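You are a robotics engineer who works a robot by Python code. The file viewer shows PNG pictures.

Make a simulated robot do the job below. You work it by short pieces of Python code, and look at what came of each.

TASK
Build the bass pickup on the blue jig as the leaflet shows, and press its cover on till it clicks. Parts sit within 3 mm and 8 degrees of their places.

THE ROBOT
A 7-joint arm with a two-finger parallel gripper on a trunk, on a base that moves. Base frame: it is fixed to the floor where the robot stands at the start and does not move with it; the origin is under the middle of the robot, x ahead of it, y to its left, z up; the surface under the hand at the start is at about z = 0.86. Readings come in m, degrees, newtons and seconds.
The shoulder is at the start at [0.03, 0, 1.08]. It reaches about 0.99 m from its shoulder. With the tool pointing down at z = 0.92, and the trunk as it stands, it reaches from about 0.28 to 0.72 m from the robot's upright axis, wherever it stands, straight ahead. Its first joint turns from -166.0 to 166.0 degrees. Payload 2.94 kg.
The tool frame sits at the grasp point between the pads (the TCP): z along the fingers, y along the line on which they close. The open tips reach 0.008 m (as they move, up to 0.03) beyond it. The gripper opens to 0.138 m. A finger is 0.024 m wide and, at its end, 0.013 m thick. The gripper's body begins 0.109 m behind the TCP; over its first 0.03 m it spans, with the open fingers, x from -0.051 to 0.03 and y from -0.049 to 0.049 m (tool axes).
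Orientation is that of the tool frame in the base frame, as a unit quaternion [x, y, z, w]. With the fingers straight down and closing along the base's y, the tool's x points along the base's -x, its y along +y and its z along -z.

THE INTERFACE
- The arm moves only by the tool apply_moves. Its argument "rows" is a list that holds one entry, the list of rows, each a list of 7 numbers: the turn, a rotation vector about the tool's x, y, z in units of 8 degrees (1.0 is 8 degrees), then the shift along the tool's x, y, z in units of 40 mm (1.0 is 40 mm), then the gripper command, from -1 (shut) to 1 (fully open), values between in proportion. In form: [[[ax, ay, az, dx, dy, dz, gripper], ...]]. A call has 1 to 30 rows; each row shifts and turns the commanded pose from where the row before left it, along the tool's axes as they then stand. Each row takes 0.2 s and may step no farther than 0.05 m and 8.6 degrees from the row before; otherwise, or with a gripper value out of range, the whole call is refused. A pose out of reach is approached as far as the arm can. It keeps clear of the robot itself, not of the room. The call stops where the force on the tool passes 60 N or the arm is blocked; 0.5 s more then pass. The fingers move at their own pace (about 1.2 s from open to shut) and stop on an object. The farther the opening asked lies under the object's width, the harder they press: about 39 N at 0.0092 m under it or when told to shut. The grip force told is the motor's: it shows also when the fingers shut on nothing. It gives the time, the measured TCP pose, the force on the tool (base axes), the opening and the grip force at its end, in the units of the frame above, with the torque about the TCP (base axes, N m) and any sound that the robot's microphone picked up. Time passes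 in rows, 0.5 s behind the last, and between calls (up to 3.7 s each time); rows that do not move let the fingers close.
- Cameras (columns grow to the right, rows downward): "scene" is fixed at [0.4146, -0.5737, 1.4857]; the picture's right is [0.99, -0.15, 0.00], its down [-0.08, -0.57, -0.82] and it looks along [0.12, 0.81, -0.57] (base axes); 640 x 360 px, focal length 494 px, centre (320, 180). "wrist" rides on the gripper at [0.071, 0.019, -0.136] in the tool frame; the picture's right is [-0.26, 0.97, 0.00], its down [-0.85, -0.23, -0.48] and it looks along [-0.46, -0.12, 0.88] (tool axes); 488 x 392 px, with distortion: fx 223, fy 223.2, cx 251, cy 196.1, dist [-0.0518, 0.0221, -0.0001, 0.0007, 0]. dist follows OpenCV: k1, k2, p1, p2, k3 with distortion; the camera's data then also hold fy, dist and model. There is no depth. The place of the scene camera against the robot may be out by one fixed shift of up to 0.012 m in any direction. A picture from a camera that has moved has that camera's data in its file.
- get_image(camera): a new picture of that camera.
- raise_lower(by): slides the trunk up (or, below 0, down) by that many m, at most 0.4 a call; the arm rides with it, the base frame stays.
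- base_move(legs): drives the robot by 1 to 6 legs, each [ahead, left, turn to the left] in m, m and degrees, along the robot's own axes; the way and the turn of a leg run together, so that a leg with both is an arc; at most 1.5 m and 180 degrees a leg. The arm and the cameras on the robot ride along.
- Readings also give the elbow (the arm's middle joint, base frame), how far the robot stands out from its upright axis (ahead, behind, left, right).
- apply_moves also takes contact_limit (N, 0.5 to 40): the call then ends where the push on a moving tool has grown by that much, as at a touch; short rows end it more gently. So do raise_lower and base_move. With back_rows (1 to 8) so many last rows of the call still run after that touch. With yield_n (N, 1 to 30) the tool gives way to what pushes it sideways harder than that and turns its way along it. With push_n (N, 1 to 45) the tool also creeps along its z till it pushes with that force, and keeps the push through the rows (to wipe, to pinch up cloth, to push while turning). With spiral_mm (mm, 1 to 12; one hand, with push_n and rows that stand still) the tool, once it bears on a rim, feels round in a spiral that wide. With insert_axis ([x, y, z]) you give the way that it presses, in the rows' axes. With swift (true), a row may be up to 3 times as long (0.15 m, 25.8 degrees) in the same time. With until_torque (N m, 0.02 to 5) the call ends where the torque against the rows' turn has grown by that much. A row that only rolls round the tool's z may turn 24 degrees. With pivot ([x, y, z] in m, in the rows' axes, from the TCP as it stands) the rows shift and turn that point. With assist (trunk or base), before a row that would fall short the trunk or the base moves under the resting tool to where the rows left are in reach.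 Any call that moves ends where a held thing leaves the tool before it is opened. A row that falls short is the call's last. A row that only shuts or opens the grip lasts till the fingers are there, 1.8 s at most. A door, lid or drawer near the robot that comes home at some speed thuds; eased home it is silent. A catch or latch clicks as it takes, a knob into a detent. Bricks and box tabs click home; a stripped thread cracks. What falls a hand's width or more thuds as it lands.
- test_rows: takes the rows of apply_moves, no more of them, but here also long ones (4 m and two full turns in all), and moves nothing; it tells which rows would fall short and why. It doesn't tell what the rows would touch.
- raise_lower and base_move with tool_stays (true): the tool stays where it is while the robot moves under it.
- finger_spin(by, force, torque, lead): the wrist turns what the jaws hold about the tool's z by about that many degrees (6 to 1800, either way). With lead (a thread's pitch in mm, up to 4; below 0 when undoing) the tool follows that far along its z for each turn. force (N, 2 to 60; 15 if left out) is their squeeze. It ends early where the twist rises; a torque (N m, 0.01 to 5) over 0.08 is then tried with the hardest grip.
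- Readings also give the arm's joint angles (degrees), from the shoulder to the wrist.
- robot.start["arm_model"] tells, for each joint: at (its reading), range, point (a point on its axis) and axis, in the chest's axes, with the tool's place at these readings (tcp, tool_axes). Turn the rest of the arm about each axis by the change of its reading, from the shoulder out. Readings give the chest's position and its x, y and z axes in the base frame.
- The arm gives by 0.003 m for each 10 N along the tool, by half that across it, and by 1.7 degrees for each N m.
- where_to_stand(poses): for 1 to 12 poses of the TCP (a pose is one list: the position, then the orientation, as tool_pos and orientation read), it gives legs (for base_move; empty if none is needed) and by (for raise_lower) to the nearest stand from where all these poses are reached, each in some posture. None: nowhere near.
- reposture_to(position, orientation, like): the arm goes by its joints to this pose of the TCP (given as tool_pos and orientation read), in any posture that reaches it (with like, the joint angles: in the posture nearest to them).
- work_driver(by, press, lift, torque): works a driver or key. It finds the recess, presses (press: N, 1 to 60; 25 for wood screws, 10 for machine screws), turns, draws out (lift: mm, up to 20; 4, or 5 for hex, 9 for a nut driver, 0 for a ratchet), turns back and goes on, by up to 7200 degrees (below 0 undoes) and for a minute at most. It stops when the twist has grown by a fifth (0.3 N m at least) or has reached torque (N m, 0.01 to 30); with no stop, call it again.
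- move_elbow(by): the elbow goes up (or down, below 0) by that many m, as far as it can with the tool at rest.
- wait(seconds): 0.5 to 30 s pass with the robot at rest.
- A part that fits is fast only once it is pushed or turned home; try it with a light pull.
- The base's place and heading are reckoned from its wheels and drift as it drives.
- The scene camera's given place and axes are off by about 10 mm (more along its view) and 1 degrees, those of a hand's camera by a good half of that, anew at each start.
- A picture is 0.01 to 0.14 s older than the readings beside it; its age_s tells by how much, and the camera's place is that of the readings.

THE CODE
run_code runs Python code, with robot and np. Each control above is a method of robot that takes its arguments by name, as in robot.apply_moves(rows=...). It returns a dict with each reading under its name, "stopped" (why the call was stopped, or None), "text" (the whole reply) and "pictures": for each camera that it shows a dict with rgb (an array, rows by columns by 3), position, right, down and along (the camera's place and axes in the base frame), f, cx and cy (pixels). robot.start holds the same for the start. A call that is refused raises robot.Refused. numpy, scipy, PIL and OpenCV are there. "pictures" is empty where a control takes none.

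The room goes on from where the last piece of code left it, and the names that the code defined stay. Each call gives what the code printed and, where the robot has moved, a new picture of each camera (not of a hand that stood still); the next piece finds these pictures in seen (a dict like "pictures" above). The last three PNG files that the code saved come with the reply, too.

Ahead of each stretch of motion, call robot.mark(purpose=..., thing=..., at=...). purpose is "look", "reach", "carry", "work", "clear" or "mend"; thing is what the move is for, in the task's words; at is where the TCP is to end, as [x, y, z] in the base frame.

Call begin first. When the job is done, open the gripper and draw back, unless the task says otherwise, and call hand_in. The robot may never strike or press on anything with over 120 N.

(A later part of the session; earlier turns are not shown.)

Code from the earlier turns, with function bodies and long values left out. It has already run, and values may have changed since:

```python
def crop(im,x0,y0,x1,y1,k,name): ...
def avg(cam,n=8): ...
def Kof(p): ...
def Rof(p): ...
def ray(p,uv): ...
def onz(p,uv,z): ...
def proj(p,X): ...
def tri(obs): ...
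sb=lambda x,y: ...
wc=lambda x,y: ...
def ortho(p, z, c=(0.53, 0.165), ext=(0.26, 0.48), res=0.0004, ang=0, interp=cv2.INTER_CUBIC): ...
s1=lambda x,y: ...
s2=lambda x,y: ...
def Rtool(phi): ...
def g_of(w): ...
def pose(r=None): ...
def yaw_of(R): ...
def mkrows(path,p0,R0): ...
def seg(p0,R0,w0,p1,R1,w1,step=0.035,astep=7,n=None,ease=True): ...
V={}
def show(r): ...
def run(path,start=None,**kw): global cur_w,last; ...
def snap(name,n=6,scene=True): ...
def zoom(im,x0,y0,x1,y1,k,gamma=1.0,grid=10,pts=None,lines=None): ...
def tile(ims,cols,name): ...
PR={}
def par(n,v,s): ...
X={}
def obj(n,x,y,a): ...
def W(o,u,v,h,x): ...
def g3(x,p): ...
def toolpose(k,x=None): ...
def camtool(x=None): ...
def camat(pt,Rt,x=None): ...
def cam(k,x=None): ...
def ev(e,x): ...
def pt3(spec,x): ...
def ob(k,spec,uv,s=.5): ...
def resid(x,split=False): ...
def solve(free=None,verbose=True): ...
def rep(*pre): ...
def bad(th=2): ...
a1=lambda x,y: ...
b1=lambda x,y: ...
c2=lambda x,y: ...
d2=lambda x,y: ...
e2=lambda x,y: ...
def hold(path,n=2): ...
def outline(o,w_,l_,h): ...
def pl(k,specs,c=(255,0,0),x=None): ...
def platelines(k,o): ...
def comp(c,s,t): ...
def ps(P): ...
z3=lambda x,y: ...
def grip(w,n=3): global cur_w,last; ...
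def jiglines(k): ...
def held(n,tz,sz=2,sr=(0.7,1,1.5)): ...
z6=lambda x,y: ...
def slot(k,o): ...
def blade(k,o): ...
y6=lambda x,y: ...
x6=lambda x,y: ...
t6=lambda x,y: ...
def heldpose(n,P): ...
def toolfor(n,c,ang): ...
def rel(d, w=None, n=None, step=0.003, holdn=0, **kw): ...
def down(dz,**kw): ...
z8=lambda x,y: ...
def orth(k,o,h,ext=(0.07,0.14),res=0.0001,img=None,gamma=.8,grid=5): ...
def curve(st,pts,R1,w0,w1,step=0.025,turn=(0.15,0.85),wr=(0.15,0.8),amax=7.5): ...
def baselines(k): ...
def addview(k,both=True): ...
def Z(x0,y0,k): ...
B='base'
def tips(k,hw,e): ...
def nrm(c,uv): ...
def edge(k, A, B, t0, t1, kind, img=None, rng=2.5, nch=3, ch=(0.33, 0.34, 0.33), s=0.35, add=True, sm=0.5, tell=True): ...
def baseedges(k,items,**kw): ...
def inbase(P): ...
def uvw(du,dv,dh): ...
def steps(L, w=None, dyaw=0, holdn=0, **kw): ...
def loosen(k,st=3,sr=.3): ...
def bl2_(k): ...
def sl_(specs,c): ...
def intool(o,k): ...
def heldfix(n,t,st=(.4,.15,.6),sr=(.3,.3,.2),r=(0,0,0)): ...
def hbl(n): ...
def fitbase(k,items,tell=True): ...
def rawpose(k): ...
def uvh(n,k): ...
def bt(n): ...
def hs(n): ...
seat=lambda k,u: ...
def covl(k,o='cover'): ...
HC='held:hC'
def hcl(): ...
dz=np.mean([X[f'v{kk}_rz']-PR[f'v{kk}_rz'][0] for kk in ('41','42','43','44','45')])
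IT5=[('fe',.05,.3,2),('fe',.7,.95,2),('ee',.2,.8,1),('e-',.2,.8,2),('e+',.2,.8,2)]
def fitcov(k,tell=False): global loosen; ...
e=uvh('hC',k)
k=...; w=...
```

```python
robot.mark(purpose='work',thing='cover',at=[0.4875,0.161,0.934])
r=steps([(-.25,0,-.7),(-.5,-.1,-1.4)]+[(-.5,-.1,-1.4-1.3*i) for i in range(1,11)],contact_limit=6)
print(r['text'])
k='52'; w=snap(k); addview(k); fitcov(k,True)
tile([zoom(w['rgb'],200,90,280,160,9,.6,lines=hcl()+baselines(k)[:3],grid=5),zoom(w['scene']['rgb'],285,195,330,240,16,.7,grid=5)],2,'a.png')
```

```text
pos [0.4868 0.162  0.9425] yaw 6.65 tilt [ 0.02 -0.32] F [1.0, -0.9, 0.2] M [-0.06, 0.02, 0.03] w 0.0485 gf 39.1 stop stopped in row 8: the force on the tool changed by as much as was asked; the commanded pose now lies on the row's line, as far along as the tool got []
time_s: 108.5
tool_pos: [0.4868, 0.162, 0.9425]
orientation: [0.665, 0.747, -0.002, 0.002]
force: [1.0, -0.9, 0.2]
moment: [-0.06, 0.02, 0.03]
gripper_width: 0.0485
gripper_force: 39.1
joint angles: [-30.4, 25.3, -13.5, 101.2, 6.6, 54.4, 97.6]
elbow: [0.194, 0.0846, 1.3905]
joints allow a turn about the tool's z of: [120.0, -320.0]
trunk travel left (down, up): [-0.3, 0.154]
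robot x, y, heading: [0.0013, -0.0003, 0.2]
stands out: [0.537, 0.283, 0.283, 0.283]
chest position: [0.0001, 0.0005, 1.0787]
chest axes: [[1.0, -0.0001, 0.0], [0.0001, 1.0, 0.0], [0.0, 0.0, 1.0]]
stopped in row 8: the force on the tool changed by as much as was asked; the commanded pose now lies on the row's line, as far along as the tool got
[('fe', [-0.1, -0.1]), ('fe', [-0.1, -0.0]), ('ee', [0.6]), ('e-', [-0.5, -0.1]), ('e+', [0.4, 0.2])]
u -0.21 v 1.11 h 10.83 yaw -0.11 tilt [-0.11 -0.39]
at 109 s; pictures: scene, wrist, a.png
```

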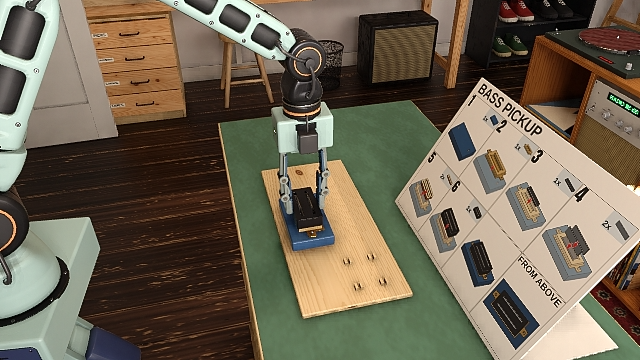

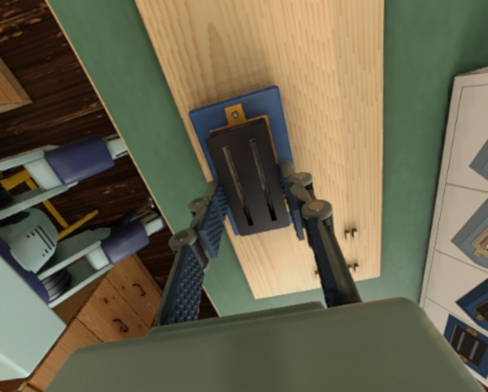

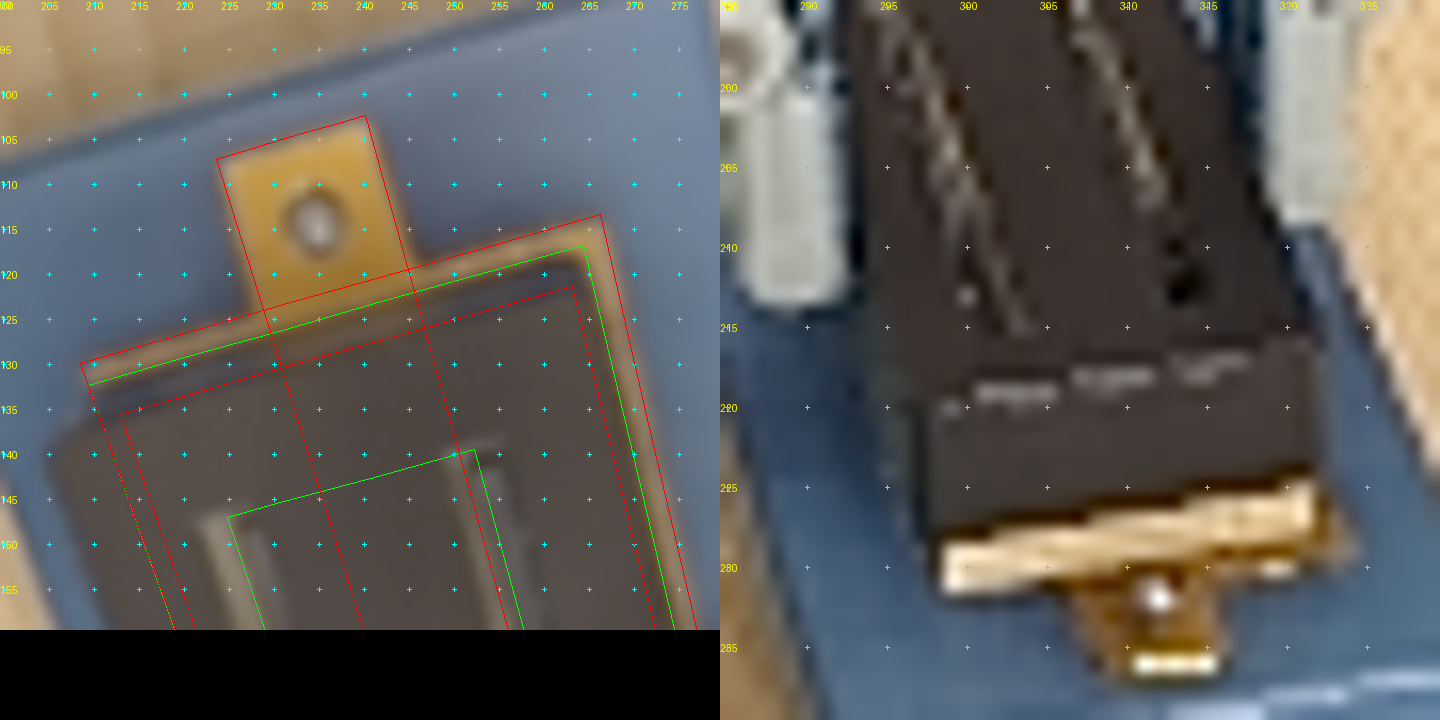

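```python
r=steps([(0,-.3,.1),(.05,-.6,.2),(.1,-.9,.2)],holdn=2)
k='53'; w=snap(k); addview(k); fitcov(k)
e=uvh('hC',k)
if abs(e[0])<.5 and abs(e[1])<.5:
    r=steps([(0,0,-1.3*i) for i in range(1,11)],contact_limit=7); print(r['text'][-400:])
    k='54'; w=snap(k); addview(k); fitcov(k)
tile([zoom(w['rgb'],200,90,280,160,9,.6,lines=hcl()+baselines(k)[:3],grid=5),zoom(w['scene']['rgb'],285,195,330,240,16,.7,grid=5)],2,'a.png')
```

```text
pos [0.4874 0.1607 0.9411] yaw 6.65 tilt [ 0.09 -0.24] F [-0.6, -0.8, -0.2] M [0.0, 0.0, 0.01] w 0.0485 gf 38.6 stop None []
u -0.33 v -0.07 h 9.27 yaw -0.10 tilt [-0.06 -0.3 ]
pos [0.4872 0.1601 0.9343] yaw 6.65 tilt [-0.01  0.16] F [0.1, 1.0, 0.1] M [0.03, 0.02, 0.01] w 0.0485 gf 38.6 stop stopped in row 10: the force on the tool changed by as much as was asked; the commanded pose now lies on the row's line, as far along as the tool got [('heard', 'snap')]
unk travel left (down, up): [-0.3, 0.154]
robot x, y, heading: [0.0013, -0.0003, 0.2]
stands out: [0.538, 0.283, 0.283, 0.283]
chest position: [0.0002, 0.0005, 1.0787]
chest axes: [[1.0, 0.0, -0.0001], [0.0, 1.0, 0.0], [0.0001, 0.0, 1.0]]
heard: snap
stopped in row 10: the force on the tool changed by as much as was asked; the commanded pose now lies on the row's line, as far along as the tool got
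u 0.04 v -0.21 h 2.45 yaw -0.09 tilt [-0.14  0.19]
at 112 s; pictures: scene, wrist, a.png
```

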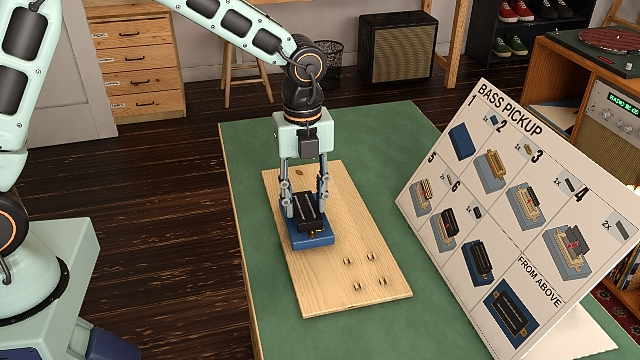

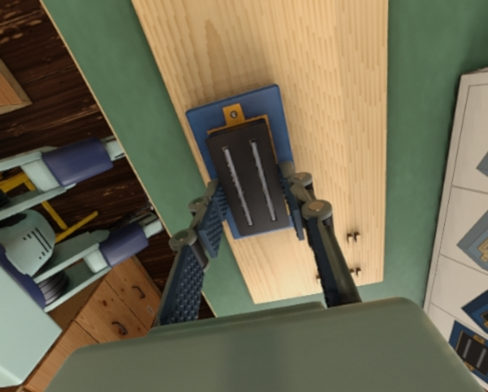

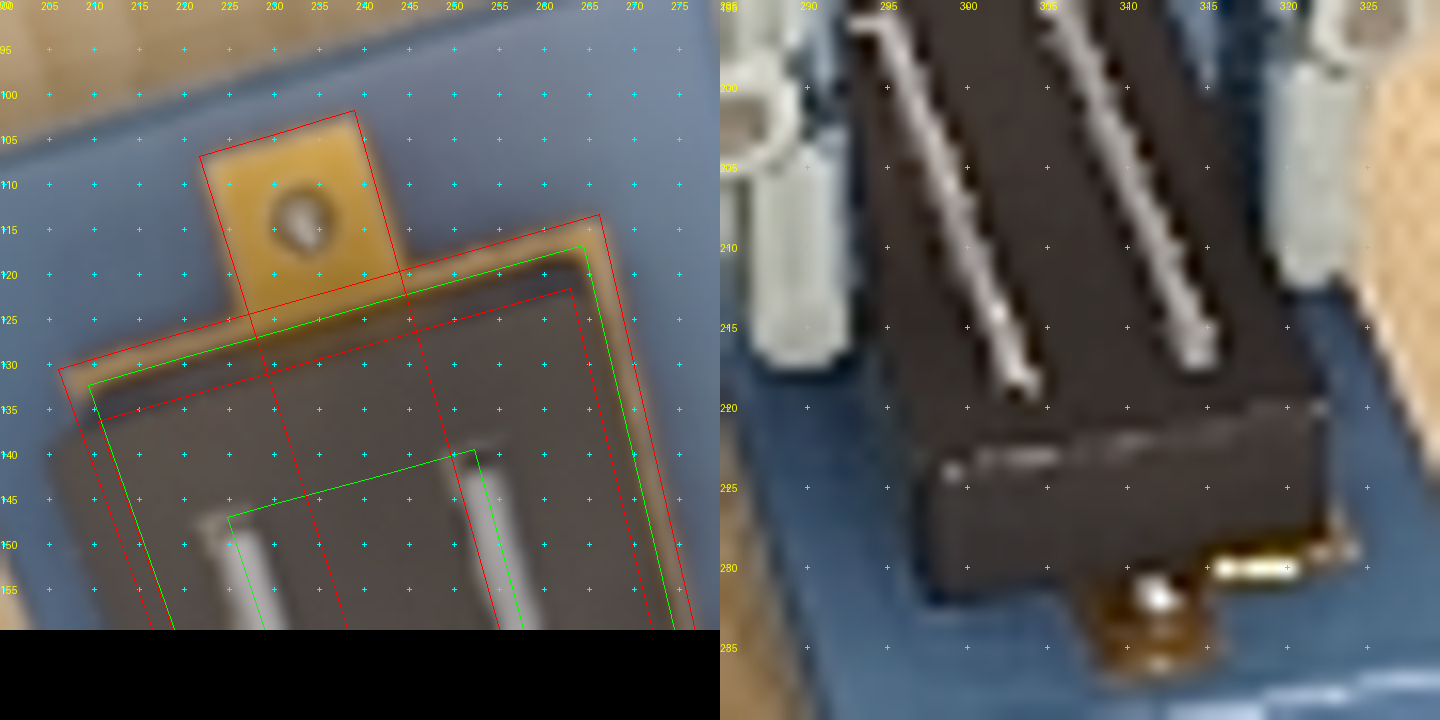

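```python
r=steps([(0,0,-1.5*i) for i in range(1,9)],contact_limit=20); print(r['text'][-220:])
k='55'; w=snap(k); addview(k); fitcov(k)
r=steps([(0,0,1.5),(0,0,3),(0,0,4)],holdn=3); print(r.get('mean force'),r.get('heard'))
k='56'; w=snap(k); addview(k); print(ps(rawpose('55')),ps(rawpose('56')))
tile([zoom(V[kk]['rgb'],195,85,285,165,7,.6,lines=hcl(),grid=5) for kk in ('55','56')]+[zoom(V[kk]['scene']['rgb'],287,205,332,245,14,.7,grid=5) for kk in ('55','56')],2,'a.png')
```

```text
pos [0.4886 0.1603 0.9328] yaw 6.65 tilt [-0.01  0.16] F [-0.9, 1.0, 3.1] M [-0.01, 0.07, 0.0] w 0.0485 gf 38.9 stop stopped in row 8: the force on the tool changed by as much as was asked; the commanded pose now lies on the row's line, as far along as the tool got []

chest axes: [[1.0, 0.0, 0.0002], [0.0, 1.0, 0.0], [-0.0002, 0.0, 1.0]]
stopped in row 8: the force on the tool changed by as much as was asked; the commanded pose now lies on the row's line, as far along as the tool got
u -0.07 v -0.29 h 1.83 yaw -0.14 tilt [-0.17  0.18]
pos [0.4879 0.159  0.9376] yaw 6.65 tilt [-0.01  0.16] F [-0.5, 0.5, -1.9] M [0.03, -0.02, -0.02] w 0.0485 gf 38.1 stop None []
[-0.14, 0.22, -2.71] None
[488.8 160.5 933.8] yaw 6.65 tilt [-0.09  0.13] [487.8 159.6 937.4] yaw 6.84 tilt [-0.09  0.1 ]
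at 115 s; pictures: scene, wrist, a.png
```

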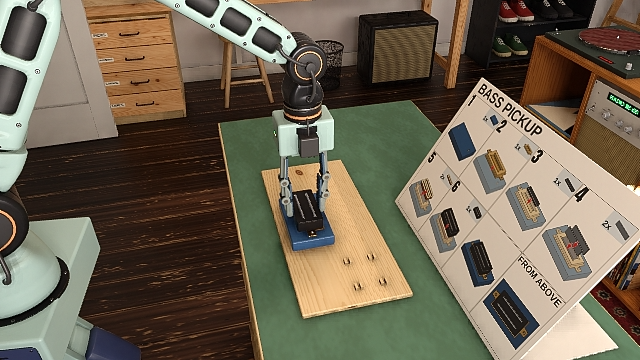

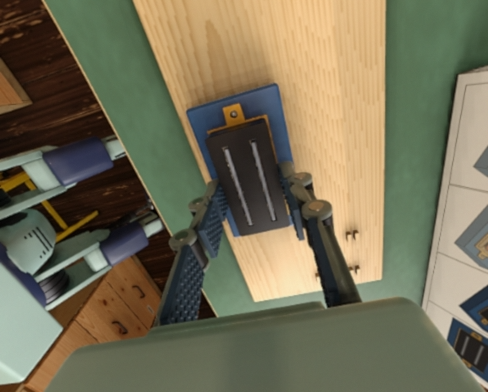

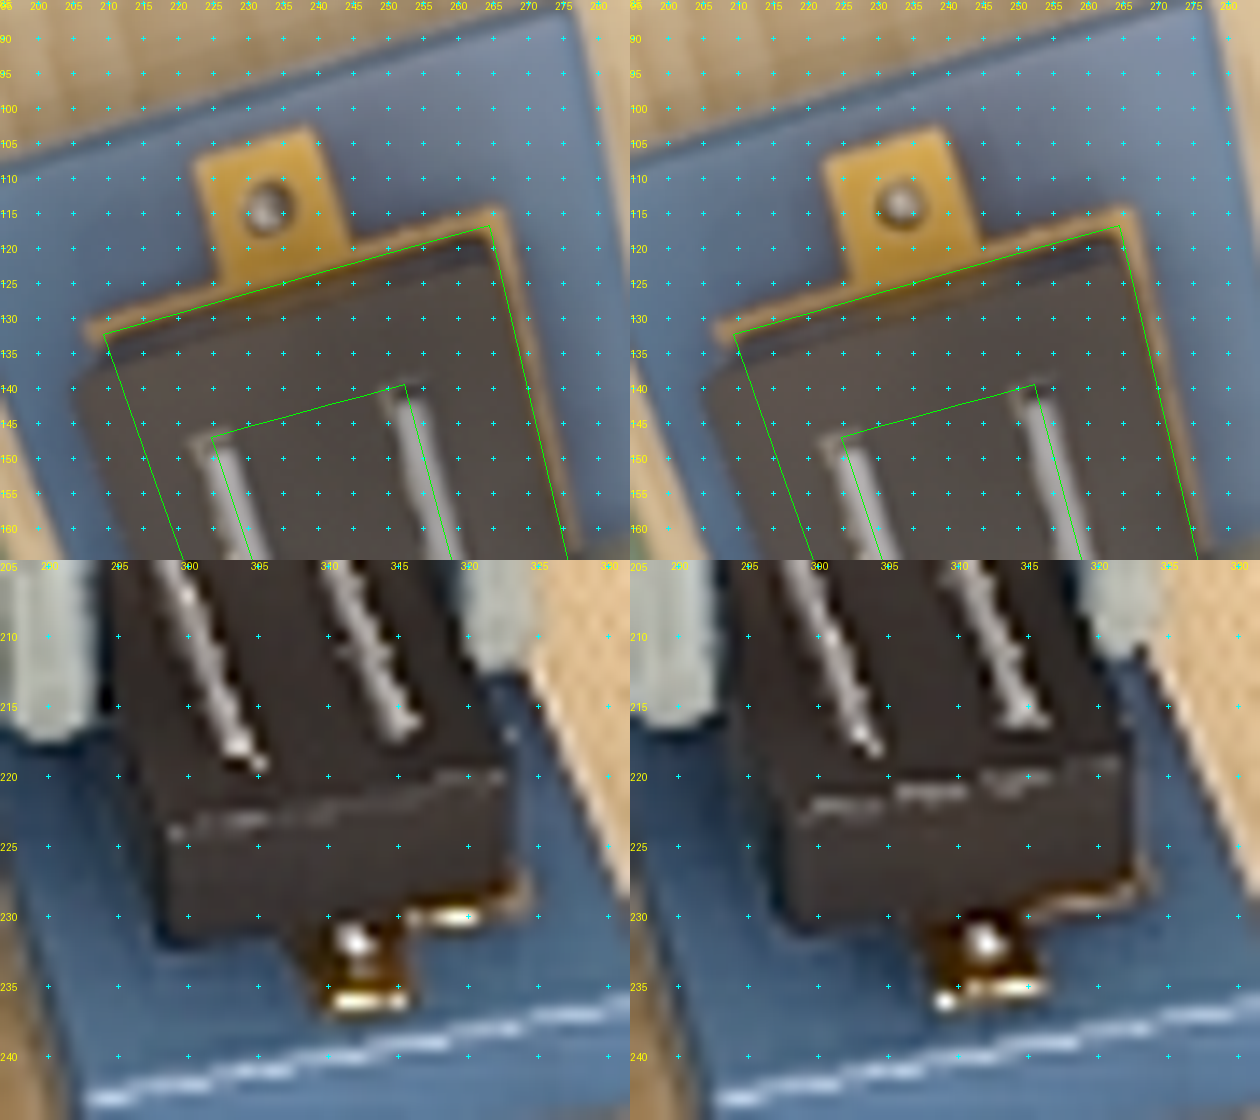

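```python
r=steps([(0,0,-1.2*i) for i in range(1,8)],contact_limit=7); print(r['text'][-160:])
assert r['tool_pos'][2]<0.9358
robot.mark(purpose='clear',thing='cover',at=[0.47,0.19,1.05])
r=grip(0.064,1)
P=pose()
r=run(hold(curve(P,[P[0]+[0,0,0.05],np.array([0.47,0.19,1.05])],P[1],0.064,0.138,step=0.025,wr=(.3,.9))),start=P)
k='57'; w=snap(k); addview(k)
zoom(w['scene']['rgb'],270,180,345,255,12,.7,grid=0).save('a.png')
zoom(w['rgb'],200,110,330,230,8,.7,lines=baselines(k)[:1]+[pl(k,outline(B,'cw','cl','jh+pt+ch'),(0,255,0))],grid=0).save('b.png')
```

```text
pos [0.4876 0.1599 0.9348] yaw 6.65 tilt [-0.01  0.16] F [0.6, -0.8, -0.2] M [-0.02, 0.05, -0.02] w 0.0485 gf 38.7 stop stopped in row 7: the force on the tool changed by as much as was asked; the commanded pose now lies on the row's line, as far along as the tool got []
 0.0, 1.0]]
stopped in row 7: the force on the tool changed by as much as was asked; the commanded pose now lies on the row's line, as far along as the tool got
pos [0.4852 0.1619 0.9346] yaw 6.65 tilt [-0.01  0.16] F [-0.3, 0.6, 0.6] M [0.02, -0.01, 0.01] w 0.0634 gf 0.1 stop None []
pos [0.4705 0.1889 1.0501] yaw 6.49 tilt [ 0.18 -0.31] F [0.1, 0.7, -0.5] M [-0.02, -0.01, 0.0] w 0.1379 gf 0.0 stop None []
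at 120 s; pictures: scene, wrist, a.png, b.png
```

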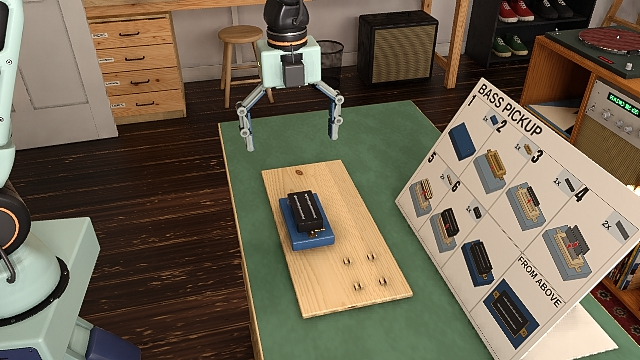

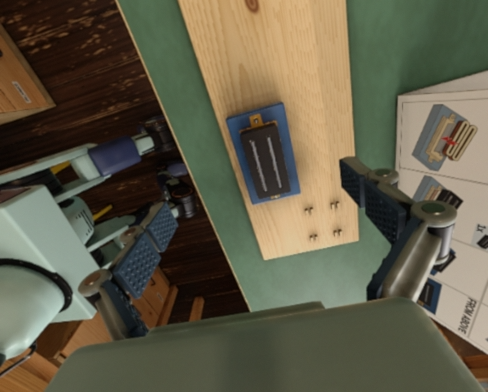

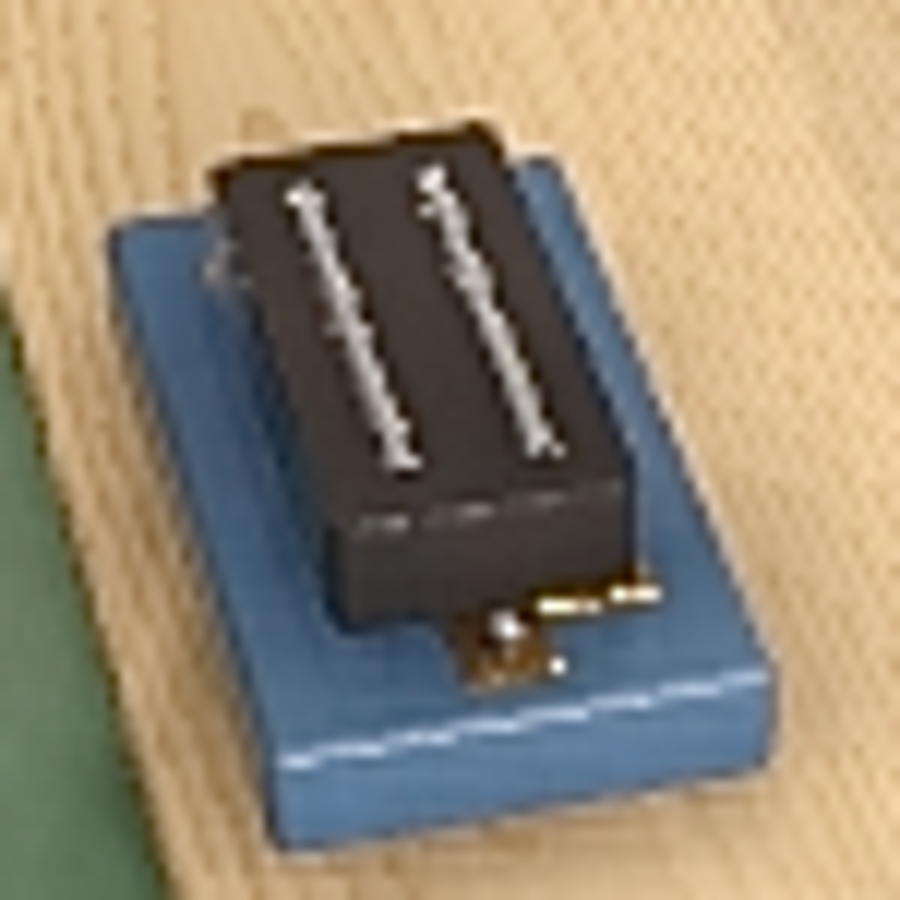

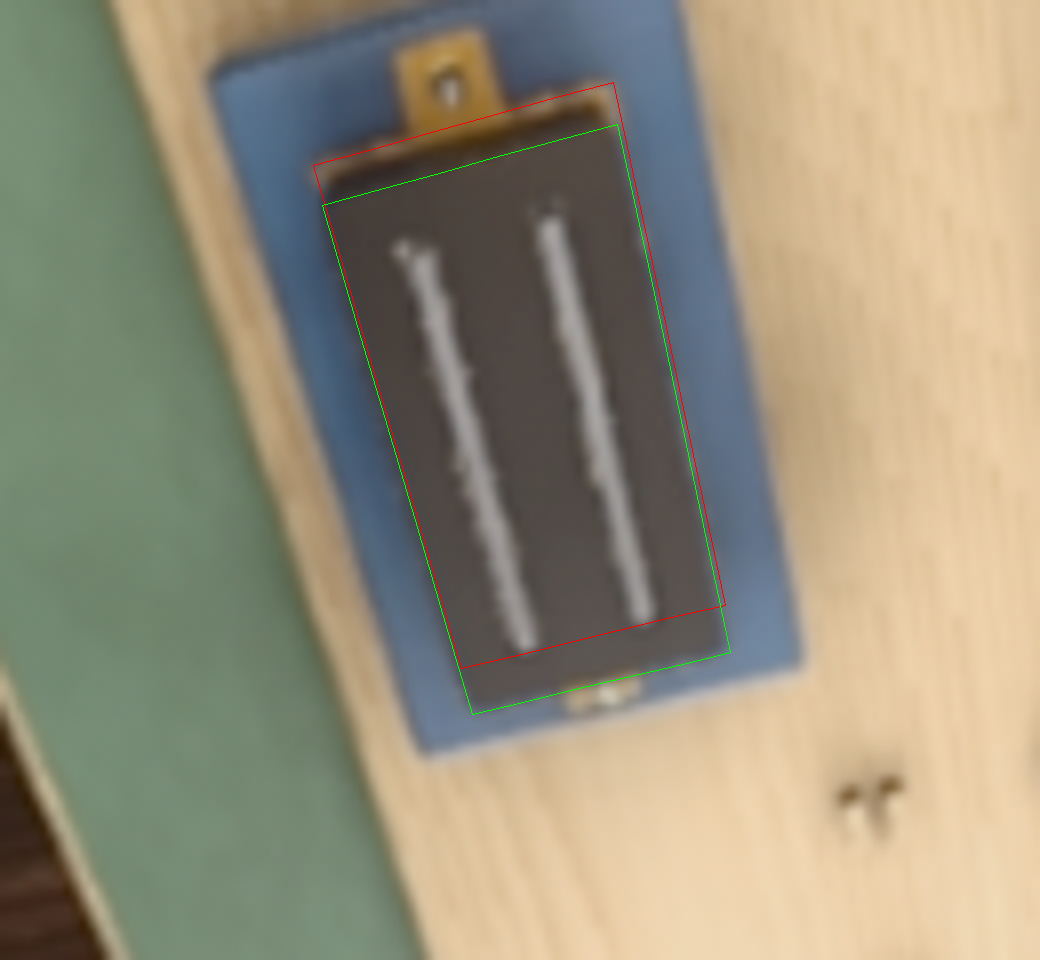

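Request:
hand_in()

```text
Handed in.
```

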